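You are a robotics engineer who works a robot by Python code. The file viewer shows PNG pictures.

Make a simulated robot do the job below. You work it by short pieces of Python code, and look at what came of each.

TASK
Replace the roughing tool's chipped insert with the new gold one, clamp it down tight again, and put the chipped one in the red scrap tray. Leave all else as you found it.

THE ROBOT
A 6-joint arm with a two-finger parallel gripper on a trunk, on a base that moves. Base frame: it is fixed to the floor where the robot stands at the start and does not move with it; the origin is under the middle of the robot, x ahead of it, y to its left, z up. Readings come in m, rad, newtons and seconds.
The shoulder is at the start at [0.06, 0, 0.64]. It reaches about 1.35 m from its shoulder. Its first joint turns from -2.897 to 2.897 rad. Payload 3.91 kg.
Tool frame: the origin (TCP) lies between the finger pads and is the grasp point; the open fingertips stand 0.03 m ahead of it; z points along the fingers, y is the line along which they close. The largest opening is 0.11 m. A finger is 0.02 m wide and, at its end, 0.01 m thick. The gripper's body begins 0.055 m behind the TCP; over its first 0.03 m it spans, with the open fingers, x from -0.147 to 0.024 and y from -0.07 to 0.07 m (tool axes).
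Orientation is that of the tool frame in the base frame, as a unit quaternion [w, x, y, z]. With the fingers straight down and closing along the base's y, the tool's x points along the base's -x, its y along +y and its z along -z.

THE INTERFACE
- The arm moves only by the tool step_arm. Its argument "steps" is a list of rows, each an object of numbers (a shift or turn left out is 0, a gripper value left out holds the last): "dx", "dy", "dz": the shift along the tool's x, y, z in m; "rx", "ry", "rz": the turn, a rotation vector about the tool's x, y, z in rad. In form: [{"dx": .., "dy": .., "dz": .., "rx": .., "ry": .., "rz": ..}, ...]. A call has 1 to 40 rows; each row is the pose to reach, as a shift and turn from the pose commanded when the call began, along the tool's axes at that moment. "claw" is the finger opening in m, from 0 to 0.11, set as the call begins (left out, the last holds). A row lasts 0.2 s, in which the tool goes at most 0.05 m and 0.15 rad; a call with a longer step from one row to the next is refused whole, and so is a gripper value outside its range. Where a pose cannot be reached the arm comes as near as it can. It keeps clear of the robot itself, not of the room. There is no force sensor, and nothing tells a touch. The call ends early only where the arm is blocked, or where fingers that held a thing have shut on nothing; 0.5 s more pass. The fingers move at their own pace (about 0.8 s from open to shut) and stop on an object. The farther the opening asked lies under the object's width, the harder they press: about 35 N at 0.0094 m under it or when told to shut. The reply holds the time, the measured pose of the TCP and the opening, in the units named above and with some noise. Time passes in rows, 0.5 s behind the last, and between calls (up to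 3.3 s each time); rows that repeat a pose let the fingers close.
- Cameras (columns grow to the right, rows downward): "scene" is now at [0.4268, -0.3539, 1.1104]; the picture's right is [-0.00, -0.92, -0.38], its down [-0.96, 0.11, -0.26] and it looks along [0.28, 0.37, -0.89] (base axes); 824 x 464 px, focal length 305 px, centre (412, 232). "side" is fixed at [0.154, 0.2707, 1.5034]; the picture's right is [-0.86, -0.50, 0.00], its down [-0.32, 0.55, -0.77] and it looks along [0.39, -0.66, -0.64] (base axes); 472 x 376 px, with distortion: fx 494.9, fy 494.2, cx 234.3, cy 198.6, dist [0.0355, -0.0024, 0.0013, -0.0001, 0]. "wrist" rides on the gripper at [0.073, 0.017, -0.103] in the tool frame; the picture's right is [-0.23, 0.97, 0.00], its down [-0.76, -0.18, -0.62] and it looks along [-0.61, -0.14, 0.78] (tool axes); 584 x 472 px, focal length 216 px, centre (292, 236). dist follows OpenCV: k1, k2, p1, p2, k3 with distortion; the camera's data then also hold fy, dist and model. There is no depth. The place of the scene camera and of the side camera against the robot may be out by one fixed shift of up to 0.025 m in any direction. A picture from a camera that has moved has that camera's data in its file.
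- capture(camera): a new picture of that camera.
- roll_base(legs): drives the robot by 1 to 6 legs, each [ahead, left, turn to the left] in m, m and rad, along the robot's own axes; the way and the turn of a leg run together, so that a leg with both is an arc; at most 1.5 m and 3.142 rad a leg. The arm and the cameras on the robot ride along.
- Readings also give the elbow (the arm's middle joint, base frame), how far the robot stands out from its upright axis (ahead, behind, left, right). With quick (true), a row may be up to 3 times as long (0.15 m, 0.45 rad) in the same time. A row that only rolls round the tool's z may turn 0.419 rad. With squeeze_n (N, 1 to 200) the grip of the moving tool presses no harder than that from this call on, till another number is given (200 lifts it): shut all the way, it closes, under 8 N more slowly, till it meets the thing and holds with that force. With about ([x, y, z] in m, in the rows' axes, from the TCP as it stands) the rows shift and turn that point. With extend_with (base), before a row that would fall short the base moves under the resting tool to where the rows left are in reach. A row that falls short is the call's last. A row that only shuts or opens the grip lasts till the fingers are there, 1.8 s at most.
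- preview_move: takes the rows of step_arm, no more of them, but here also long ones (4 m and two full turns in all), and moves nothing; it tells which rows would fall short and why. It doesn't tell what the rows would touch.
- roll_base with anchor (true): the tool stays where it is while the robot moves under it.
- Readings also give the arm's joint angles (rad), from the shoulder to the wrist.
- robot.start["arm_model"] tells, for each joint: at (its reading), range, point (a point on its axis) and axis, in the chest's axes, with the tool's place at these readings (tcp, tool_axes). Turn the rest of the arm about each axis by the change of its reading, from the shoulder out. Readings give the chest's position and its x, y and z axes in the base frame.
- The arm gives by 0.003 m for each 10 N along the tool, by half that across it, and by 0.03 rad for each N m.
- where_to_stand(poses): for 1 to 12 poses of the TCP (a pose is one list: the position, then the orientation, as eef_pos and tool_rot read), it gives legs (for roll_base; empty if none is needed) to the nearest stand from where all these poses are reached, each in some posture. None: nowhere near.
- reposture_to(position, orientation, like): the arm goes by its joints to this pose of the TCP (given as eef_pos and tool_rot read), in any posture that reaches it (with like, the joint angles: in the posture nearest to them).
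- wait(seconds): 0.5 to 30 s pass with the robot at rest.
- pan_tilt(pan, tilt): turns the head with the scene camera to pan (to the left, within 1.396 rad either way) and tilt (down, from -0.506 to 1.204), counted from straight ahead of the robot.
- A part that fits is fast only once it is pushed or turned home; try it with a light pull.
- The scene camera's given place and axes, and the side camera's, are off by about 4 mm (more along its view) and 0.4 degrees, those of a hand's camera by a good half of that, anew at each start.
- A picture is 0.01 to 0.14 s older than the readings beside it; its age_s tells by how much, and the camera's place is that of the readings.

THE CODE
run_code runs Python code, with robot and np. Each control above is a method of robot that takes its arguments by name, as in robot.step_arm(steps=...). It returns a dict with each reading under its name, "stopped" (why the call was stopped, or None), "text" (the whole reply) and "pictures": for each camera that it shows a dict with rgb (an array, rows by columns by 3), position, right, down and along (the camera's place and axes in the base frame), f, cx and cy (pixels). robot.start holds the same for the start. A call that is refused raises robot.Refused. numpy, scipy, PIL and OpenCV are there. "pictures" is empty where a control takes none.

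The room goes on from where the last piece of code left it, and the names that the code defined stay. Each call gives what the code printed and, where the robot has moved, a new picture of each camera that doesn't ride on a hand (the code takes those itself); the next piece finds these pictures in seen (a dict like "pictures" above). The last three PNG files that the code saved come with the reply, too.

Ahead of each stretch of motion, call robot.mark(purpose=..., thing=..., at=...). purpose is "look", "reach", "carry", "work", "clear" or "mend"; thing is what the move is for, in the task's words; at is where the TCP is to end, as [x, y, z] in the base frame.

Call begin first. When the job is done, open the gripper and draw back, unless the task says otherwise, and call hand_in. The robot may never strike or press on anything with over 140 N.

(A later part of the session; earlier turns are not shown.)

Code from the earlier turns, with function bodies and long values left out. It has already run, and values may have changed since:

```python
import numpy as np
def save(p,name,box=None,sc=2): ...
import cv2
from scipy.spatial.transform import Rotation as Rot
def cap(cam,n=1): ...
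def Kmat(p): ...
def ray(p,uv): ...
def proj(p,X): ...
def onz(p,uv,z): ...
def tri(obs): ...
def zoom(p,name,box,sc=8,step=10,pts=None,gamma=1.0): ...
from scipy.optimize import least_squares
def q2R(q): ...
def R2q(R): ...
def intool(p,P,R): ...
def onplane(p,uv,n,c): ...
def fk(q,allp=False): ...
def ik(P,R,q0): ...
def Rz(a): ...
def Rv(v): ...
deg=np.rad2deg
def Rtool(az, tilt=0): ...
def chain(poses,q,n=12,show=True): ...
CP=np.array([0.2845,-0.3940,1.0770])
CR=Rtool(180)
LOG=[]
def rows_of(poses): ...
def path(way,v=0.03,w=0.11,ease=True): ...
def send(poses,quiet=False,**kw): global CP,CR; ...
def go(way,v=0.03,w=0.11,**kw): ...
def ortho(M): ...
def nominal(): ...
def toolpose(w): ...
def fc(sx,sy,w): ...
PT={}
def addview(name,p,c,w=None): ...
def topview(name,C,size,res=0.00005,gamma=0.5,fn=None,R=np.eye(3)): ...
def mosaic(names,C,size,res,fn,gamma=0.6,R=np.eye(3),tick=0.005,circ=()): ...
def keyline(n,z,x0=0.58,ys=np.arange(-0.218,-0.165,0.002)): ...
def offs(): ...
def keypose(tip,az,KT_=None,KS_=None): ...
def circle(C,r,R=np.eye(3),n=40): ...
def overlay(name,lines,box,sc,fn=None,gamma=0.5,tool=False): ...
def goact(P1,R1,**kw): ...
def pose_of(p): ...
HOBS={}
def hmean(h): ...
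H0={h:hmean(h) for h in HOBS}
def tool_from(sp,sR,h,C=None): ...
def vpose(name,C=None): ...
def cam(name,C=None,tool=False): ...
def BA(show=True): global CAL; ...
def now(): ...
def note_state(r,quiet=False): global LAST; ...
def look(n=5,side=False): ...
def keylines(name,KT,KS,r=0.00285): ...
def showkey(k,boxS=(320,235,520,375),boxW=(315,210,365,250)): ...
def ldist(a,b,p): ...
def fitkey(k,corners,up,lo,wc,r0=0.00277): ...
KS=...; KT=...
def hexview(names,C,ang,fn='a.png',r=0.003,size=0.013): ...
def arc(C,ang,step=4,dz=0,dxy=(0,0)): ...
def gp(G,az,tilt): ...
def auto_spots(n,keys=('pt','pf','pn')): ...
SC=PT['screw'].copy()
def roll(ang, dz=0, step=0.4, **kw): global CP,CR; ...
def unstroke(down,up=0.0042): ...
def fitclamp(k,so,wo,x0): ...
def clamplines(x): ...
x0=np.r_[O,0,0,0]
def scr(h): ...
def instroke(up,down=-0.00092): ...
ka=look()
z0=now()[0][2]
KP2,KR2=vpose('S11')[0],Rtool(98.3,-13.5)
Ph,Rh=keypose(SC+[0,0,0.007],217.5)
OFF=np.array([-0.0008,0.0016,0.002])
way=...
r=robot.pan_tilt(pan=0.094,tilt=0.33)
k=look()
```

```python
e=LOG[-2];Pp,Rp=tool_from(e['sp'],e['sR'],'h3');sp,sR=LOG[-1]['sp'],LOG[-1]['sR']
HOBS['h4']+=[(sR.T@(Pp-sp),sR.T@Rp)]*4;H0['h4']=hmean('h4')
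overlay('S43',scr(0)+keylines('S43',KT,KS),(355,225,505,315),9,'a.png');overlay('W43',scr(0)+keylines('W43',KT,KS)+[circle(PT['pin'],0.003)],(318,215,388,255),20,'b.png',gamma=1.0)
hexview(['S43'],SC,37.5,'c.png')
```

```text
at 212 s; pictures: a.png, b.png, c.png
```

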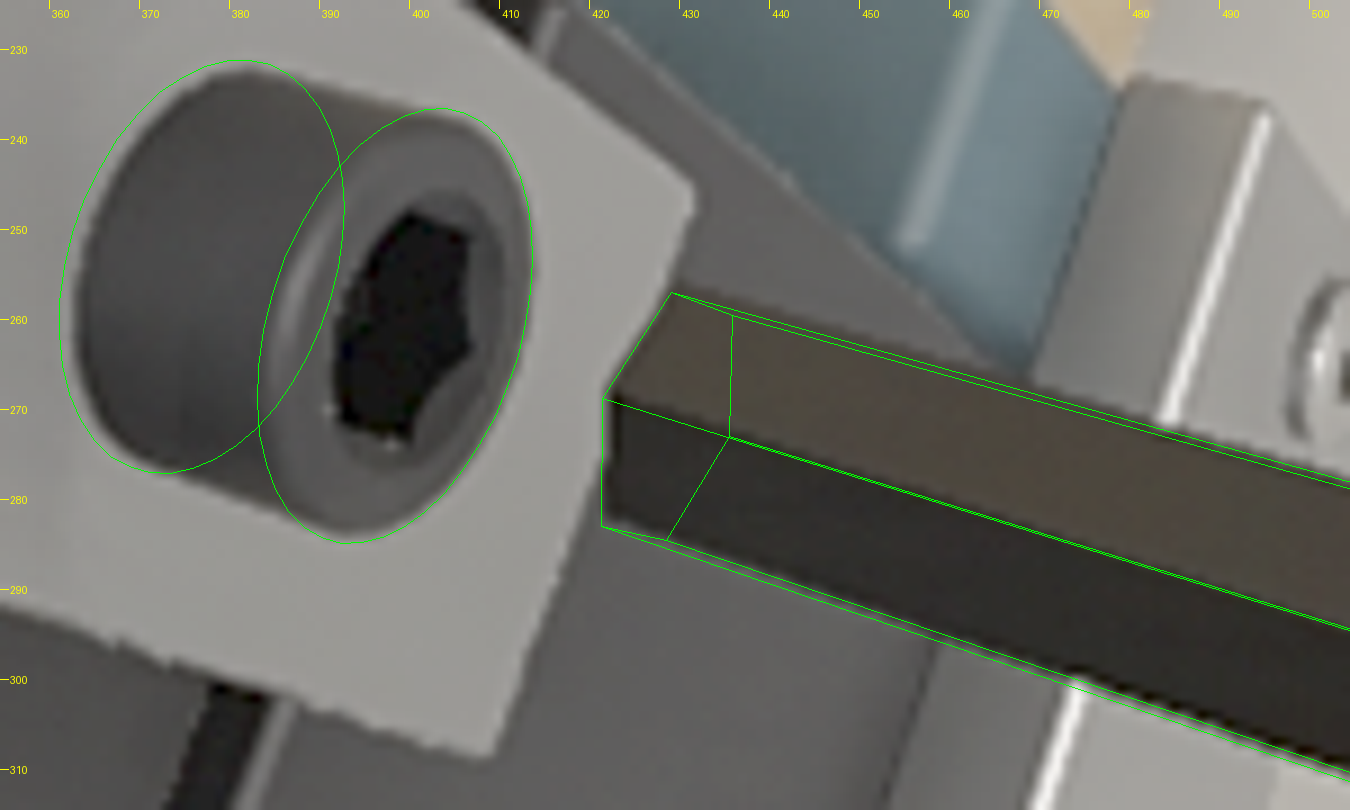

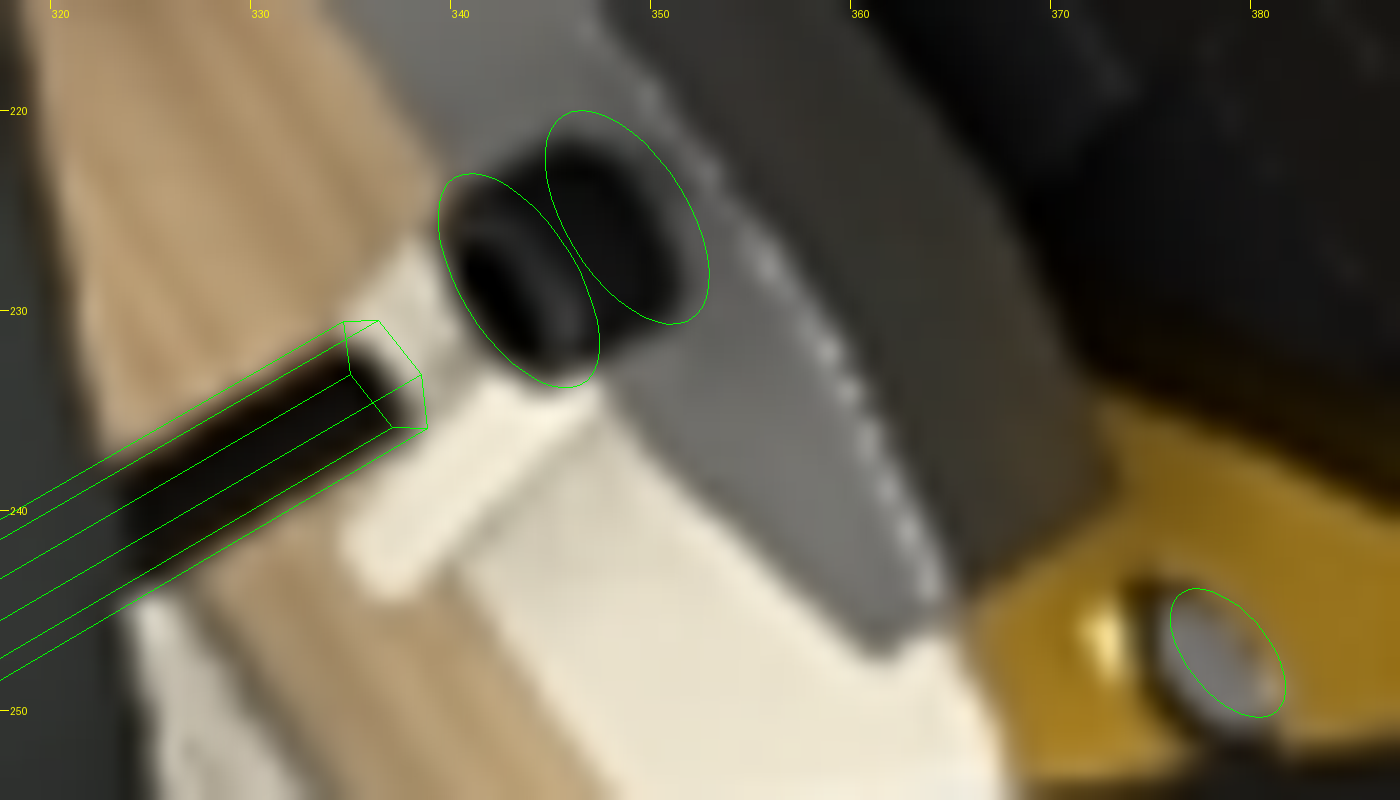

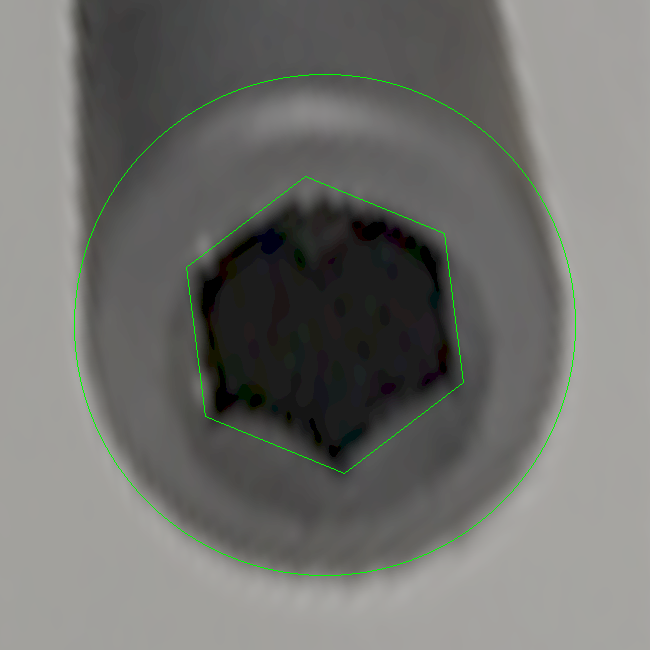

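```python
KT,KS=fitkey(43,[(429,256),(421.8,268),(421.6,281.8)],[(504,276.7),(570,297)],[(504,310.3),(570,333)],[(324.5,240.3),(335,234.4)])
def tipoff():
    P,R=now();return P+R@KT-SC
print(tipoff()*1e3)
robot.mark(purpose='carry',thing='hex key',at=keypose(SC-[0,0,0.003],215.5)[0].tolist())
r=goact(*keypose(SC+[0,0,0.0015],215.5),v=0.004)
e=tipoff();print(e*1e3)
assert np.linalg.norm(e[:2])<0.0015
r=go([(CP-[e[0],e[1],0.0007],CR),(CP-[e[0],e[1],e[2]+0.0043],CR)],v=0.002)
k=look();showkey(k,(350,200,650,400))
```

```text
[-0.0438  0.0287  0.0386 -0.0055 -0.0131  0.0028] [ 0.6 -0.2  0.1 -0.8 -0.1 -0.6 -2.3  1.7  0.4 -0.6  0.1 -0.  -0.3 -0.7
  0.4]
[-0.0551  0.7047  7.4662]
t 213.0 stopped None P [ 0.3748 -0.2201  0.9826] err mm [-0.27  2.06  2.27] (eef [-1.   1.6  2.9] ) rot mrad [-2.8 -1.3 -1.9] w 0.004 q [ 0.337 -0.649  2.407 -0.969  0.663 -0.398] head [0.094, 0.332]
[ 0.8962 -0.3624  1.3251]
t 214.1 stopped None P [ 0.3735 -0.2191  0.9779] err mm [-0.71  2.71  3.21] (eef [-1.1  1.9  3.9] ) rot mrad [-2.9 -5.1 -2.3] w 0.004 q [ 0.335 -0.653  2.417 -0.981  0.66  -0.38 ] head [0.094, 0.332]
view 44
tip-screw [-0.2701  0.6351 -3.1765] dir [ 0.0044 -0.0039 -1.    ] az 215.48694898529627
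at 214 s; pictures: scene, side, a.png, b.png
```

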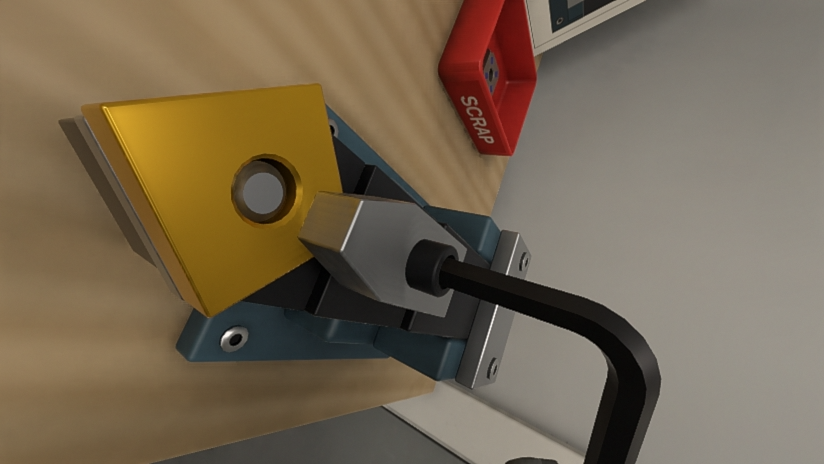

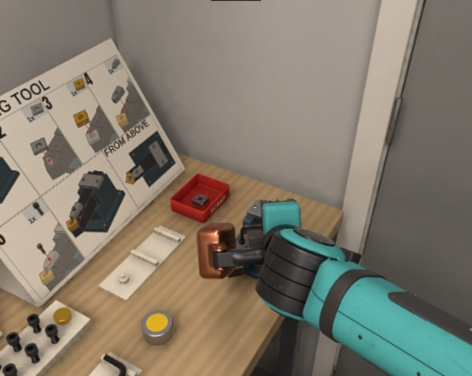

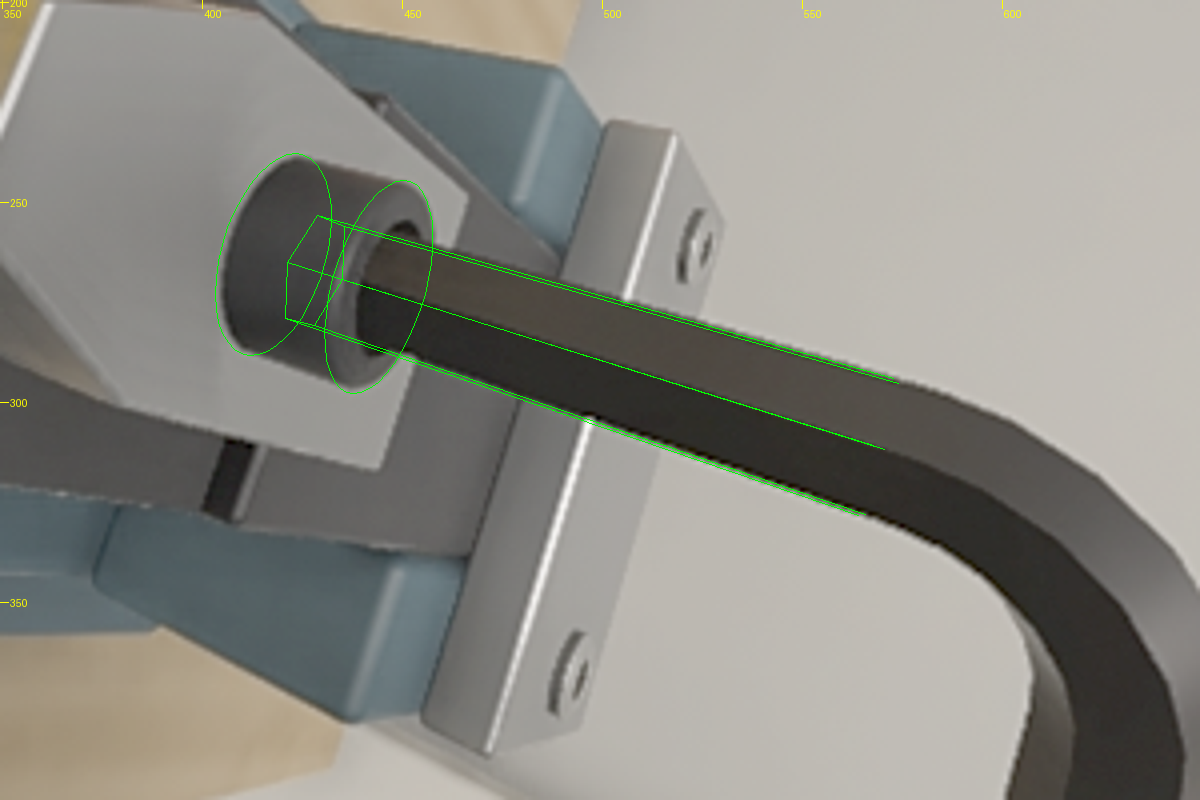

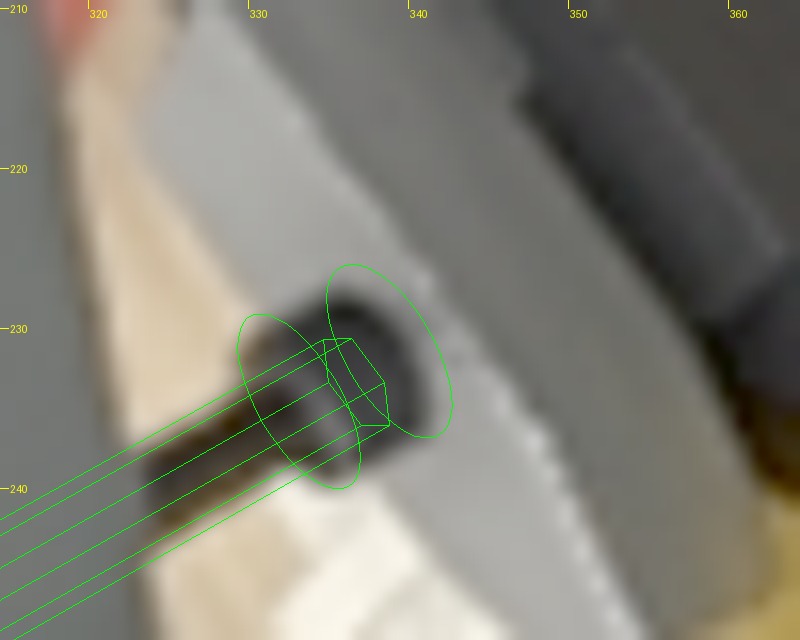

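```python
def torque():
    P,R=now();d=P-CP-np.array([-0.0006,0.0018,0.002]);dt=R.T@d;Fw=R@(dt*np.array([6667,6667,3333]));M=Rot.from_matrix(R@CR.T).as_rotvec()/0.03
    T=np.cross(P-SC,Fw)[2]+M[2];print('F',Fw.round(1),'M',M.round(2),'T',round(T,2),'az',(deg(np.arctan2(R[1,0],R[0,0]))%360).round(1),'tip',(tipoff()*1e3).round(2));return T
KC=CP+CR@KT+[0.0001,-0.0001,0]
robot.mark(purpose='work',thing='clamp screw',at=arc(KC,-40)[-1][0].tolist())
r=send(arc(KC,-18,3,dz=-0.0003));T=torque()
k=look();showkey(k,(350,150,700,464),(250,110,380,260))
```

```text
t 215.8 stopped None P [ 0.3731 -0.2058  0.9774] err mm [-0.52  1.17  2.98] (eef [-0.7  2.4  2.8] ) rot mrad [-8.8 -5.6  5.4] w 0.004 q [ 0.133 -0.571  2.384 -1.124  1.072 -0.002] head [0.094, 0.332]
F [ 0.4 -4.   6.7] M [-0.29 -0.19  0.18] T 0.37 az 197.9 tip [-0.02 -0.78 -3.61]
view 45
tip-screw [-0.018  -0.7822 -3.6077] dir [ 0.0046 -0.0095 -0.9999] az 197.9272158086434
at 216 s; pictures: scene, side, a.png, b.png
```

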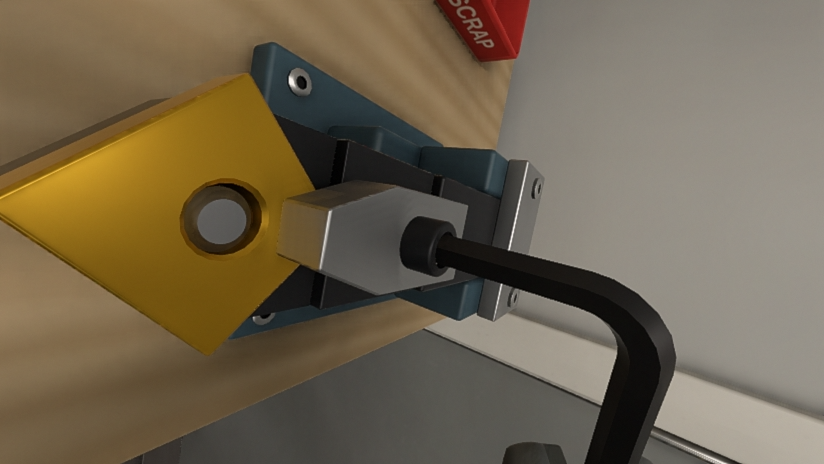

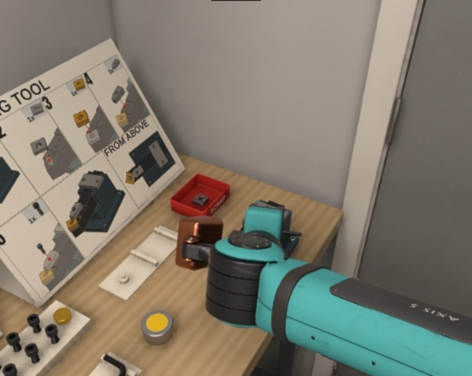

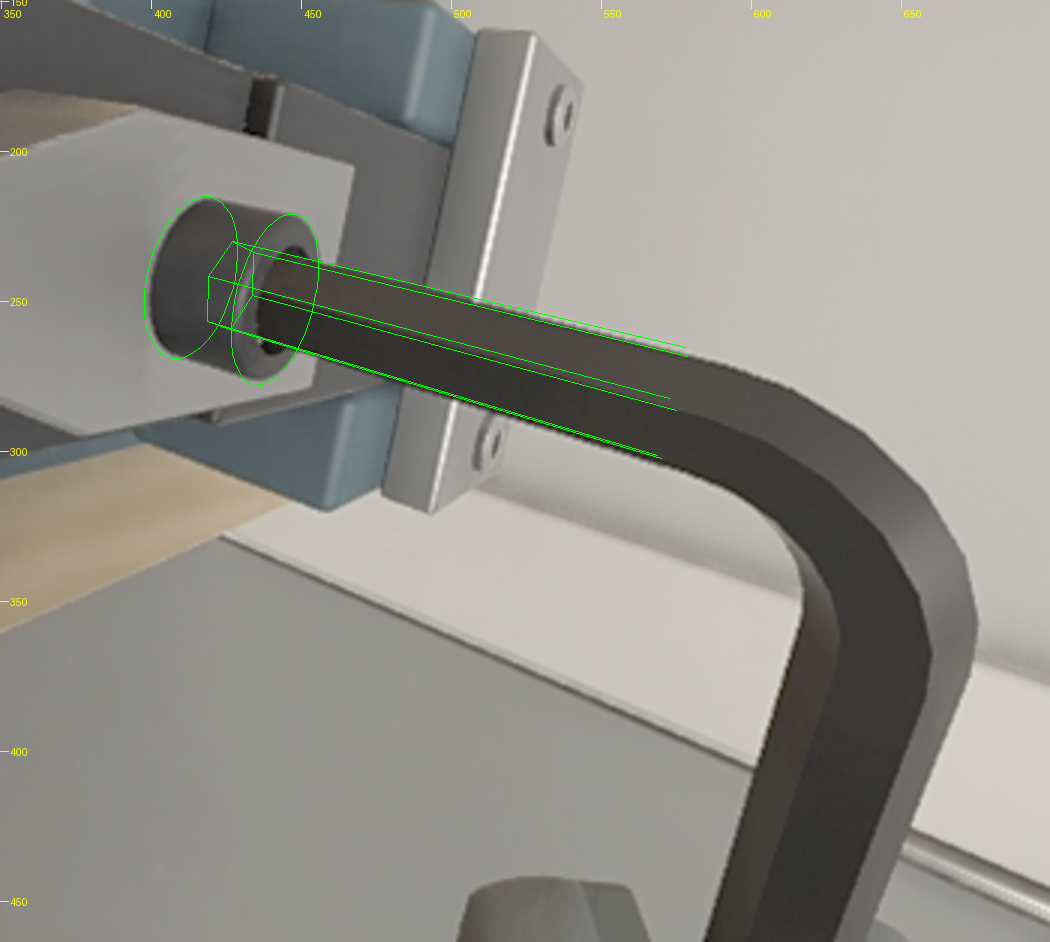

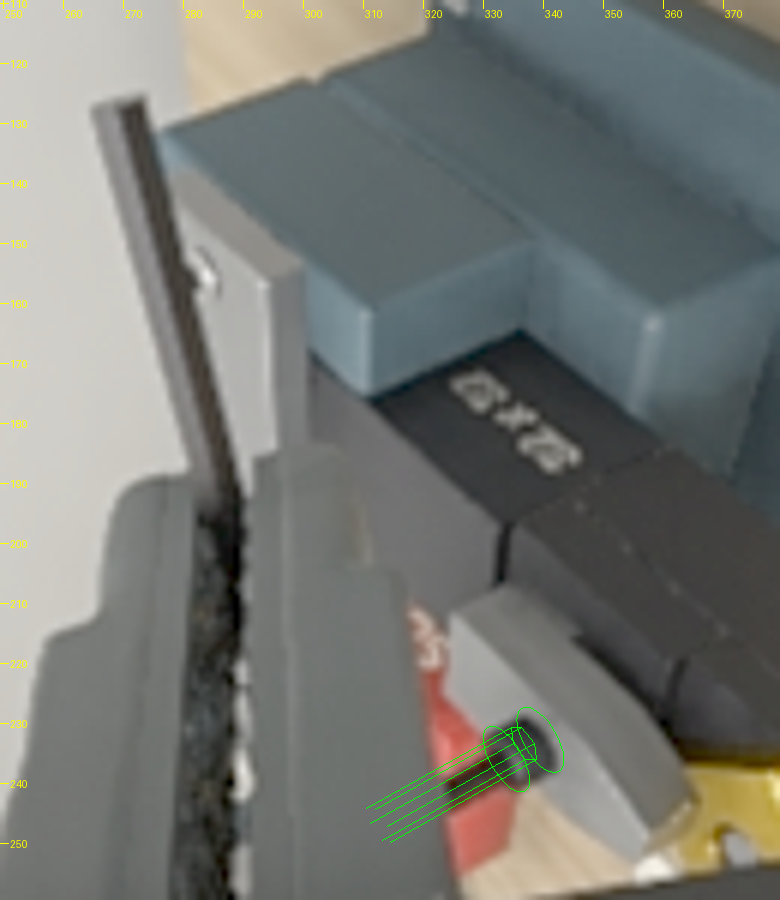

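```python
r=send(arc(KC,-12,3));T=torque()
k=look()
if T<0.6:
    r=send(arc(KC,-10,3));T=torque();k=look()
showkey(k,(350,120,700,464),(250,110,380,260))
```

```text
t 217.0 stopped None P [ 0.3752 -0.1961  0.9773] err mm [-0.66  1.19  2.93] (eef [-0.3  1.2  2.7] ) rot mrad [-11.   -0.4   1.3] w 0.004 q [ 0.058 -0.494  2.344 -1.112  1.309  0.164] head [0.094, 0.332]
F [-0.4 -3.9  6.3] M [-0.37 -0.01  0.04] T 0.22 az 185.7 tip [-0.36 -1.05 -3.78]
view 46
t 218.1 stopped None P [ 0.378  -0.1898  0.9774] err mm [-1.15 -0.08  2.99] (eef [-1.9  0.9  3.3] ) rot mrad [-4.1  2.  11.2] w 0.004 q [ 0.033 -0.431  2.306 -1.072  1.457  0.267] head [0.094, 0.332]
F [-3.4 -9.1  8.6] M [-0.14  0.07  0.37] T 0.83 az 176.3 tip [-0.71 -1.6  -3.9 ]
view 47
tip-screw [-0.7071 -1.6027 -3.9016] dir [-0.0032 -0.0044 -1.    ] az 176.2620658298346
at 218 s; pictures: scene, side, a.png, b.png
```

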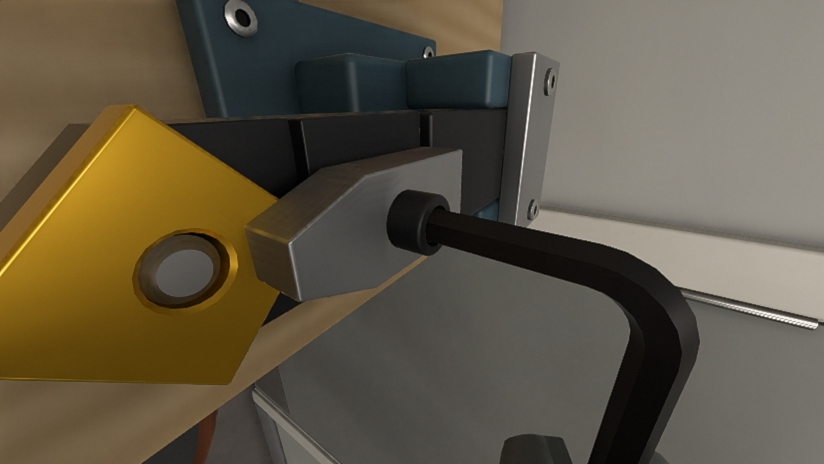

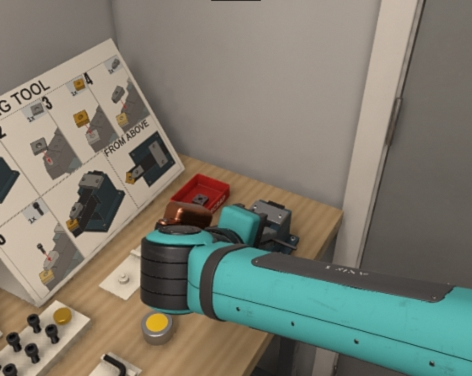

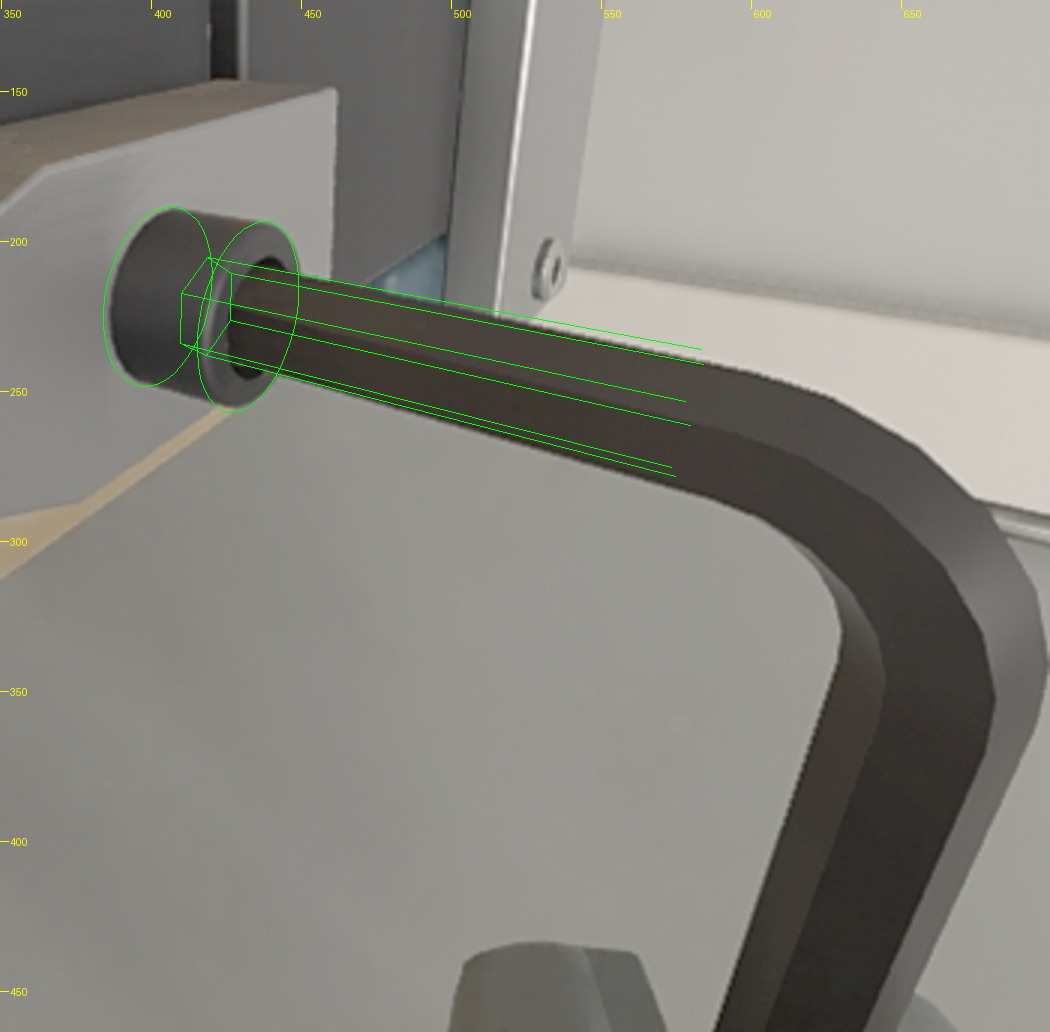

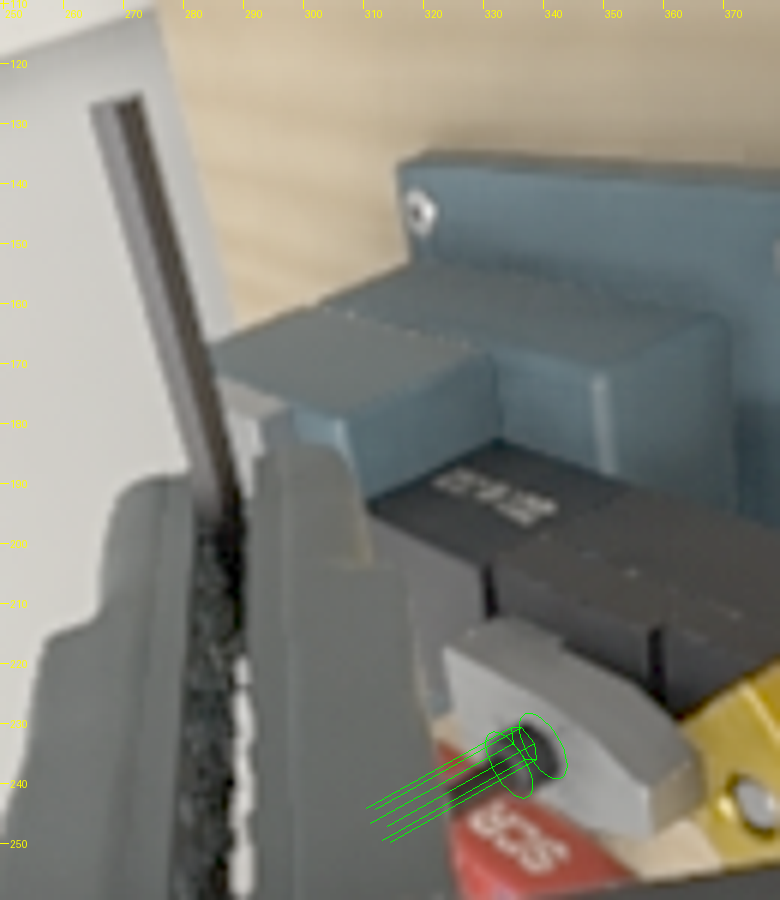

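```python
r=send(arc(KC,-5,2));T=torque();k=look()
showkey(k,(350,120,750,464),(250,110,380,260))
```

```text
t 219.1 stopped None P [ 0.3798 -0.1866  0.977 ] err mm [-1.46 -0.47  2.65] (eef [-2.5 -0.7  2.1] ) rot mrad [-3.3  8.7  0.1] w 0.004 q [ 0.028 -0.393  2.281 -1.044  1.539  0.323] head [0.094, 0.332]
F [ -4.8 -10.1   7.2] M [-0.11  0.29  0.  ] T 0.53 az 170.6 tip [-1.56 -2.41 -4.51]
view 48
tip-screw [-1.5553 -2.4148 -4.5114] dir [-0.0099 -0.0035 -0.9999] az 170.62819302650135
at 219 s; pictures: scene, side, a.png, b.png
```

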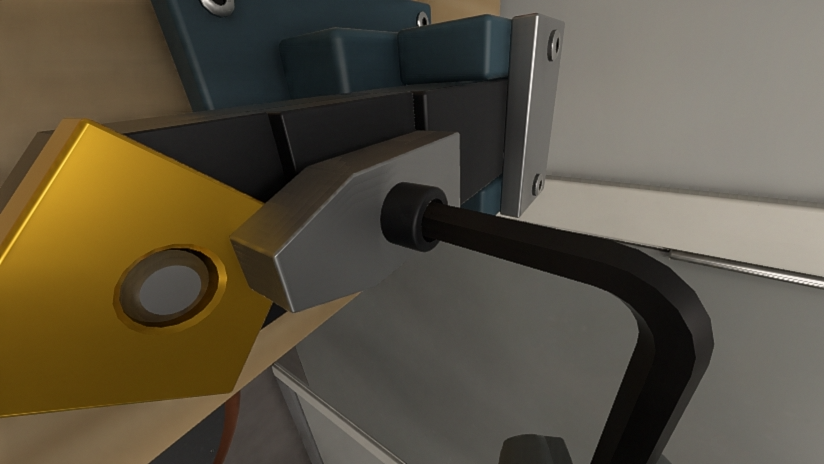

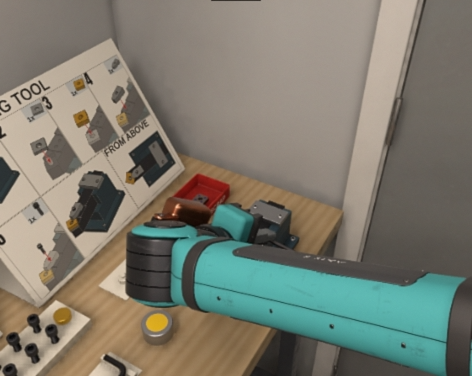

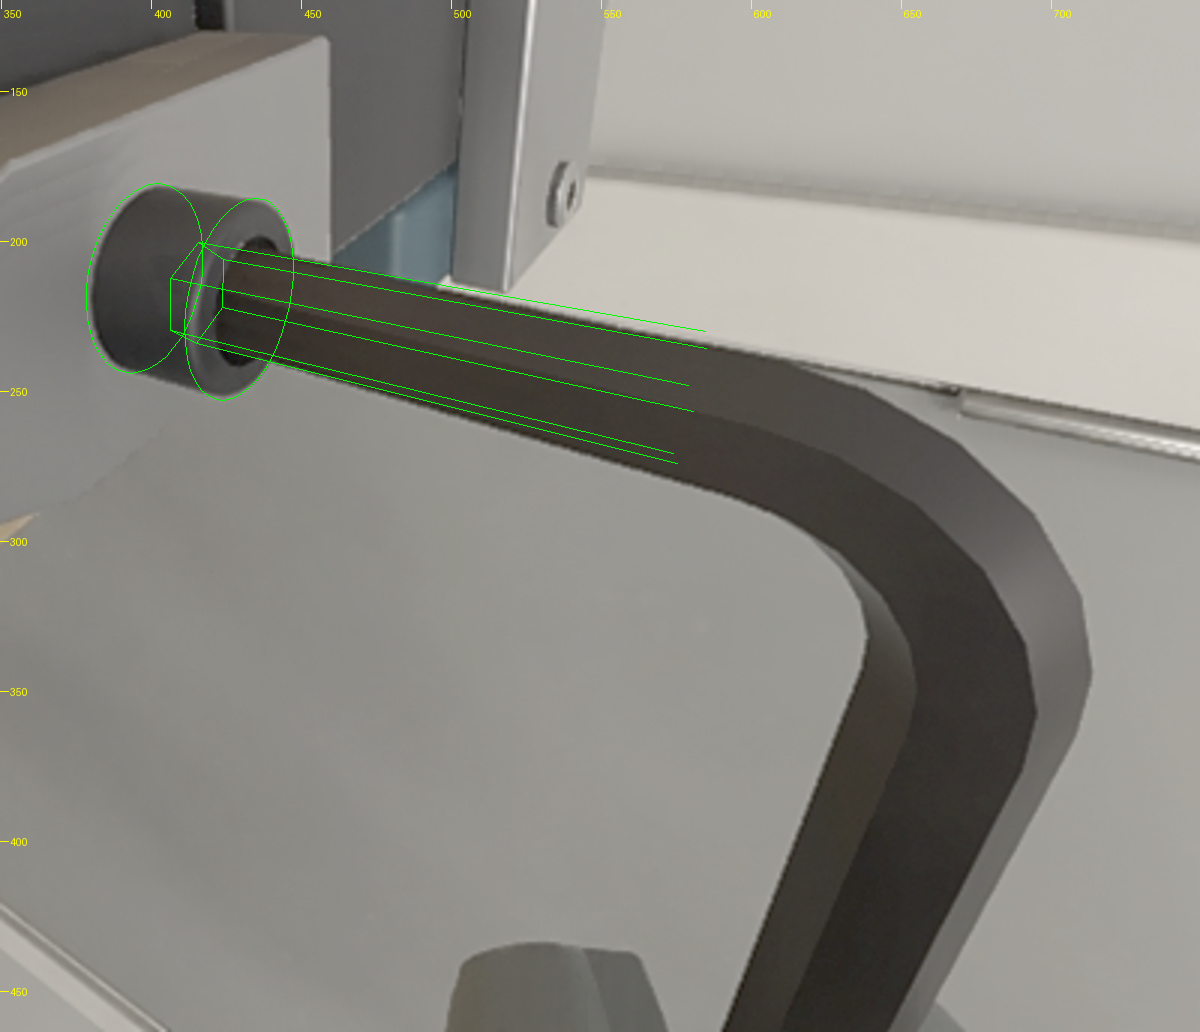

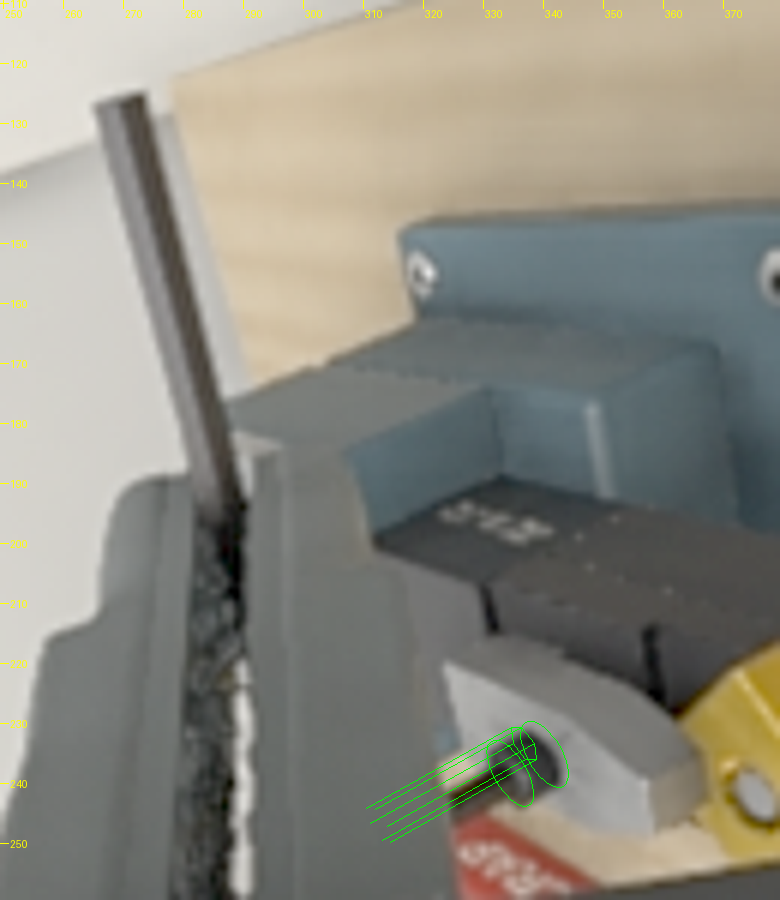

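```python
from scipy.ndimage import map_coordinates
def keymodel(x,name):
    # x: bend point in tool (3), rotvec in tool (3)
    P,R=vpose(name);M=R@Rv(x[3:6])@np.column_stack([[1,0,0],np.cross([0,.866,.5],[1,0,0]),[0,.866,.5]]);B=P+R@x[:3]
    u,n,d=M.T;r=0.00278;A=np.arange(6)*np.pi/3
    short=[(B+.027*d+r*(np.cos(a)*u+np.sin(a)*n),B+.011*d+r*(np.cos(a)*u+np.sin(a)*n)) for a in A]
    lng=[(B+.011*u+r*(np.cos(a)*d+np.sin(a)*n),B+.03*u+r*(np.cos(a)*d+np.sin(a)*n)) for a in A]
    return B,M,short,lng
def fitfull(k,x,ranges=(14,8,4,3)):
    n=f'S{k}';q=cam(n);g=cv2.GaussianBlur(np.sqrt(q['rgb'].mean(2)),(0,0),0.7);x=np.array(x,float)
    for rg in ranges:
        obs=[]
        for part,E in enumerate(keymodel(x,n)[2:]):
            E=[(proj(q,a),proj(q,b)) for a,b in E];c0=np.mean([e[0] for e in E],0);c1=np.mean([e[1] for e in E],0)
            for sg in(1,-1):
                a,b=max(E,key=lambda e:sg*ldist(c0,c1,(e[0]+e[1])/2));t=(b-a)/np.linalg.norm(b-a);nn=sg*np.array([-t[1],t[0]])
                for f in np.linspace(0,1,14):
                    p=a+(b-a)*f;ss=np.arange(-rg,rg,0.1);pp=p+ss[:,None]*nn
                    if pp[:,1].max()>461: continue
                    v=map_coordinates(g,[pp[:,1],pp[:,0]],order=3);dv=np.gradient(v)*10*(v<9.5);i=dv.argmax()
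                    if dv[i]>0.4 and 3<i<len(ss)-4: obs.append((part,sg,pp[i]))
        def res(x):
            B,M,*EE=keymodel(x,n);EE=[[(proj(q,a),proj(q,b)) for a,b in E] for E in EE]
            o=[min(sg*ldist(a,b,p) for a,b in EE[part])/0.5 for part,sg,p in obs]
            P,R=vpose(n);G=R.T@(B+0.044*M[:,0]-P)
            return np.r_[o,G[1]/0.0003,(R.T@M[:,0])[1]/0.004,(G[2]-0.0225)/0.0005]
        r_=least_squares(res,x,x_scale=[.001]*3+[.03]*3,loss='cauchy');x=r_.x
    B,M,sh_,lg=keymodel(x,n)
    print(k,'in hand',(x[:3]*1e3).round(2),deg(x[3:]).round(1),'key az',(deg(np.arctan2(M[1,0],M[0,0]))%360).round(1),'lean',deg(-M[:2,2]).round(1),'tip',((B+.033*M[:,2]-SC)*1e3).round(2),'med res',np.median(abs(r_.fun)).round(2))
    return x,[list(e) for e in sh_+lg]
x=np.r_[-0.0438,0,0.022,0,0,0]
for k in(43,44,45,46,47,48): x,L=fitfull(k,x)
XK=x
_=overlay('S48',L,(350,120,750,464),3,'a.png')
```

```text
43 in hand [-44.19   0.86  21.09] [ 0.8 -0.5  0. ] key az 217.8 lean [-0.8  0.5] tip [-0.14  1.67  7.31] med res 0.24
44 in hand [-44.26   0.84  21.08] [ 1.3 -0.6  0. ] key az 216.0 lean [-0.9  1.9] tip [-0.07  1.41 -3.31] med res 0.23
45 in hand [-44.1   0.9  20.1] [ 0.8 -2.   0. ] key az 199.7 lean [-0.9  1.6] tip [ 0.28  1.14 -3.34] med res 0.22
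46 in hand [-43.97   0.98  19.61] [ 1.7 -2.9 -0.1] key az 188.2 lean [-0.8  2.7] tip [ 0.42  0.72 -3.33] med res 0.22
47 in hand [-43.85   1.1   19.09] [ 1.7 -3.7 -0.1] key az 179.6 lean [-0.7  2.4] tip [ 0.49  0.52 -3.28] med res 0.21
48 in hand [-43.9    1.05  18.03] [ 0.9 -5.5 -0.1] key az 175.5 lean [-1.2  1.7] tip [ 0.66  0.87 -3.35] med res 0.19
at 219 s; pictures: a.png
```

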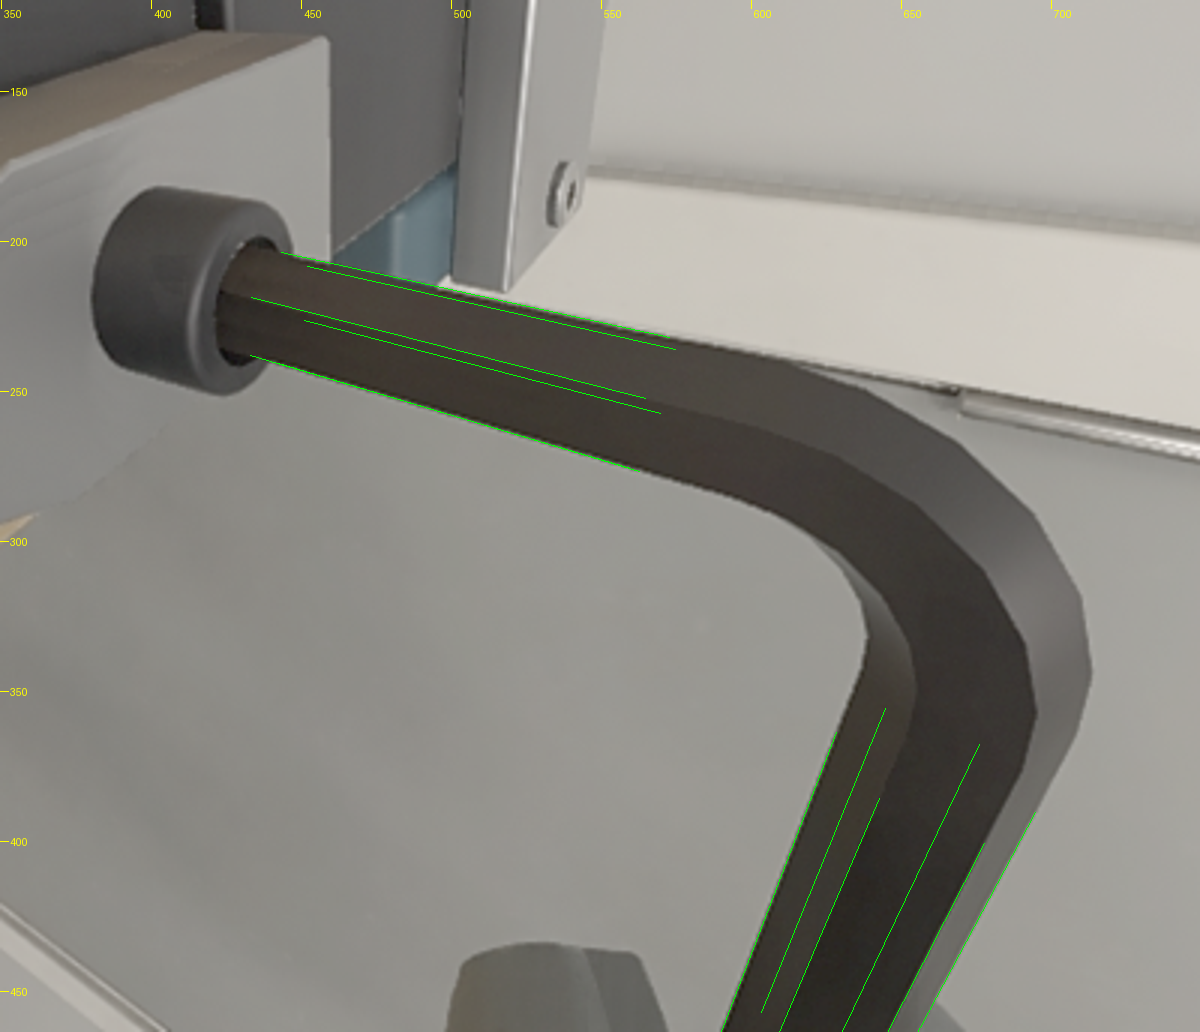

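```python
r=send(arc(KC,-5,2));T=torque();k=look()
XK,L=fitfull(k,XK+np.r_[0,0,-0.0012,0,-0.03,0])
_=overlay(f'S{k}',L,(350,100,824,464),3,'a.png')
_=overlay(f'W{k}',[],(250,110,380,260),6,'b.png')
```

```text
t 220.3 stopped None P [ 0.3818 -0.1833  0.9768] err mm [-1.96 -0.45  2.42] (eef [-2.2 -0.8  2. ] ) rot mrad [-5.7  4.5  3.7] w 0.004 q [ 0.026 -0.361  2.262 -1.018  1.602  0.379] head [0.094, 0.332]
F [-7.6 -9.4  6.1] M [-0.19  0.15  0.12] T 0.69 az 165.8 tip [-1.75 -2.37 -4.48]
view 49
49 in hand [-43.85   1.11  18.06] [ 1.  -5.4 -0.1] key az 170.7 lean [-1.2  2.1] tip [ 0.63  0.69 -3.38] med res 0.2
at 220 s; pictures: scene, side, a.png, b.png
```

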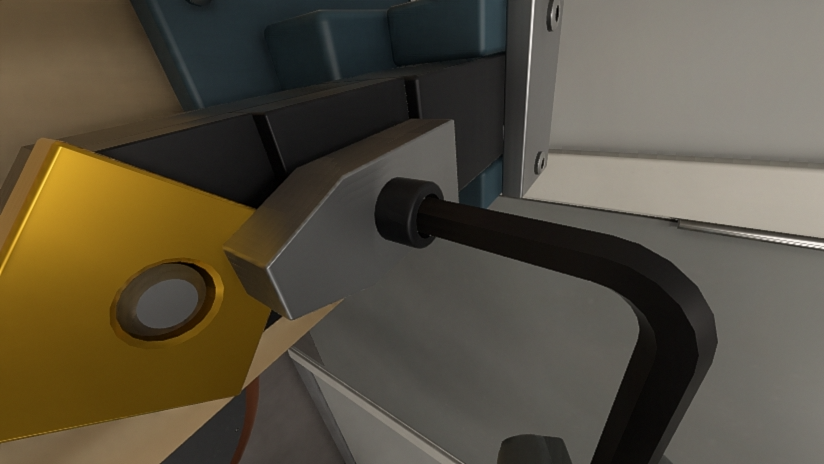

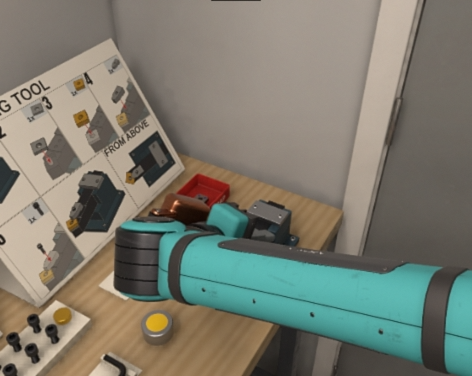

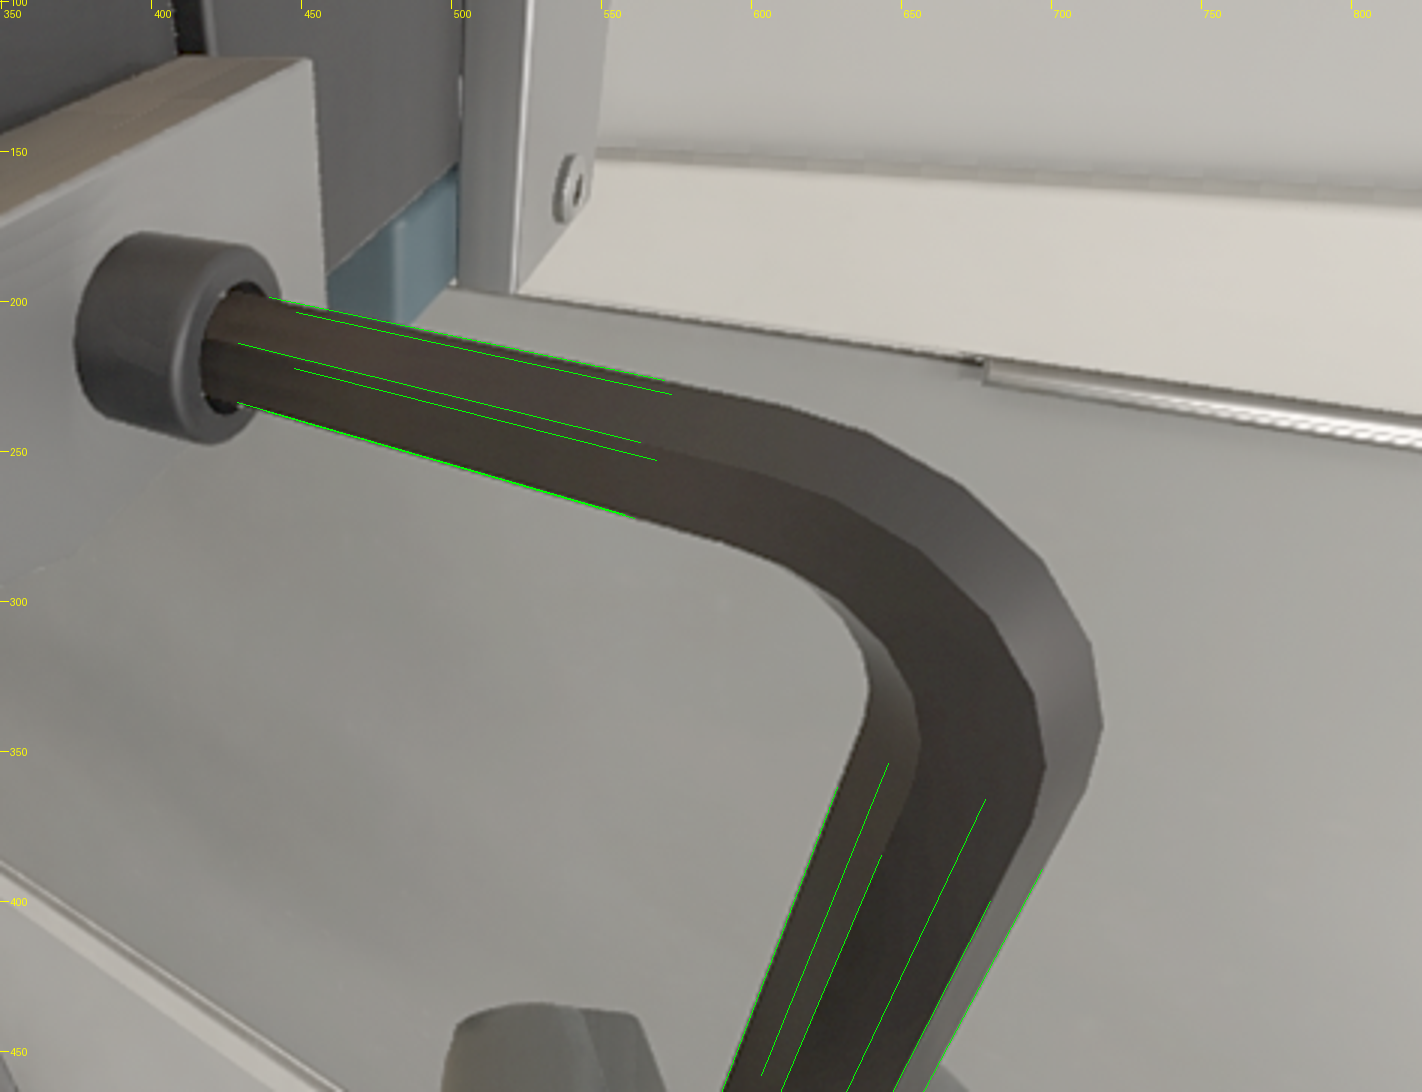

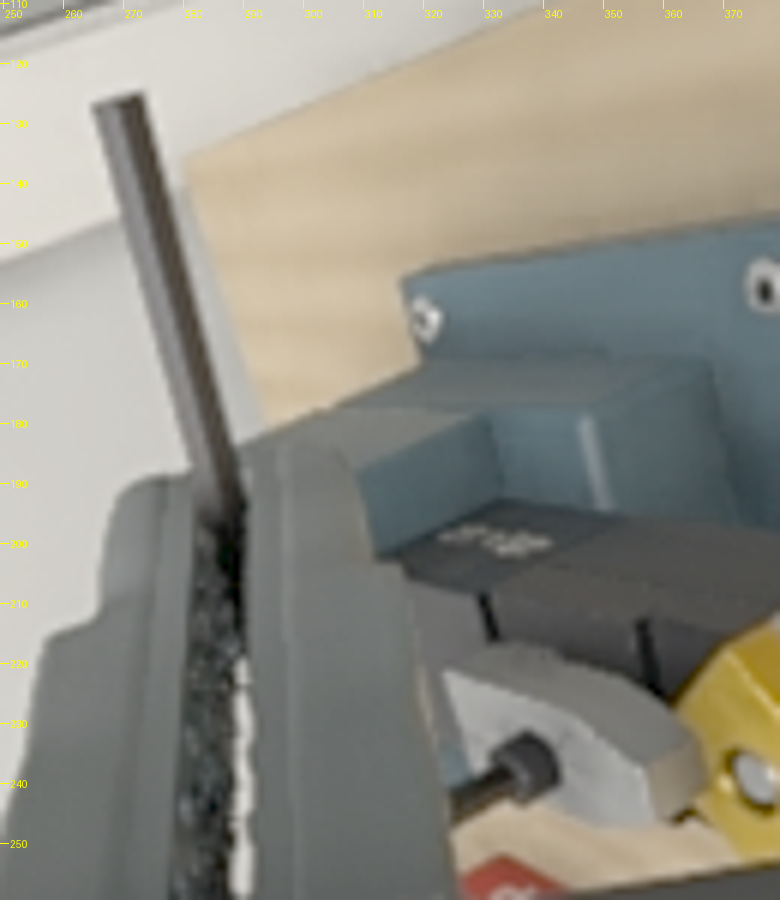

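```python
r=send(arc(KC,-8,2));T=torque();k=look()
XK,L=fitfull(k,XK+np.r_[0,0,-0.0006,0,-0.015,0])
if np.linalg.norm(tipoff()[:2])<0.0042:
    r=send(arc(KC,-8,2));T=torque();k=look()
    XK,L=fitfull(k,XK+np.r_[0,0,-0.0006,0,-0.015,0])
_=overlay(f'S{k}',L+scr(0),(300,80,824,464),3,'a.png')
_=overlay(f'W{k}',[],(250,110,380,260),6,'b.png')
```

```text
t 221.5 stopped None P [ 0.3859 -0.1787  0.9768] err mm [-2.32 -0.73  2.44] (eef [-2.4 -0.4  2.4] ) rot mrad [-7.7 13.   4.6] w 0.0041 q [ 0.031 -0.307  2.225 -0.97   1.703  0.456] head [0.094, 0.332]
F [ -8.7 -10.4   6.8] M [-0.26  0.43  0.15] T 0.79 az 157.9 tip [-2.41 -2.73 -4.62]
view 50
50 in hand [-43.76   1.15  17.65] [ 0.4 -6.2 -0.2] key az 163.4 lean [-0.9  2. ] tip [ 0.72  0.6  -3.39] med res 0.21
t 222.6 stopped None P [ 0.3907 -0.1743  0.9769] err mm [-2.68 -0.51  2.5 ] (eef [-3.5  0.8  1.9] ) rot mrad [-2.6 15.3  1.5] w 0.0041 q [ 0.047 -0.257  2.185 -0.911  1.792  0.534] head [0.094, 0.332]
F [-10.2  -9.3   7.3] M [-0.09  0.51  0.05] T 0.7 az 149.7 tip [-2.96 -2.39 -4.72]
view 51
51 in hand [-43.71   1.41  17.88] [-0.1 -6.6 -0. ] key az 155.5 lean [-1.1  1.6] tip [ 0.85  0.59 -3.82] med res 0.11
at 223 s; pictures: scene, side, a.png, b.png
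```

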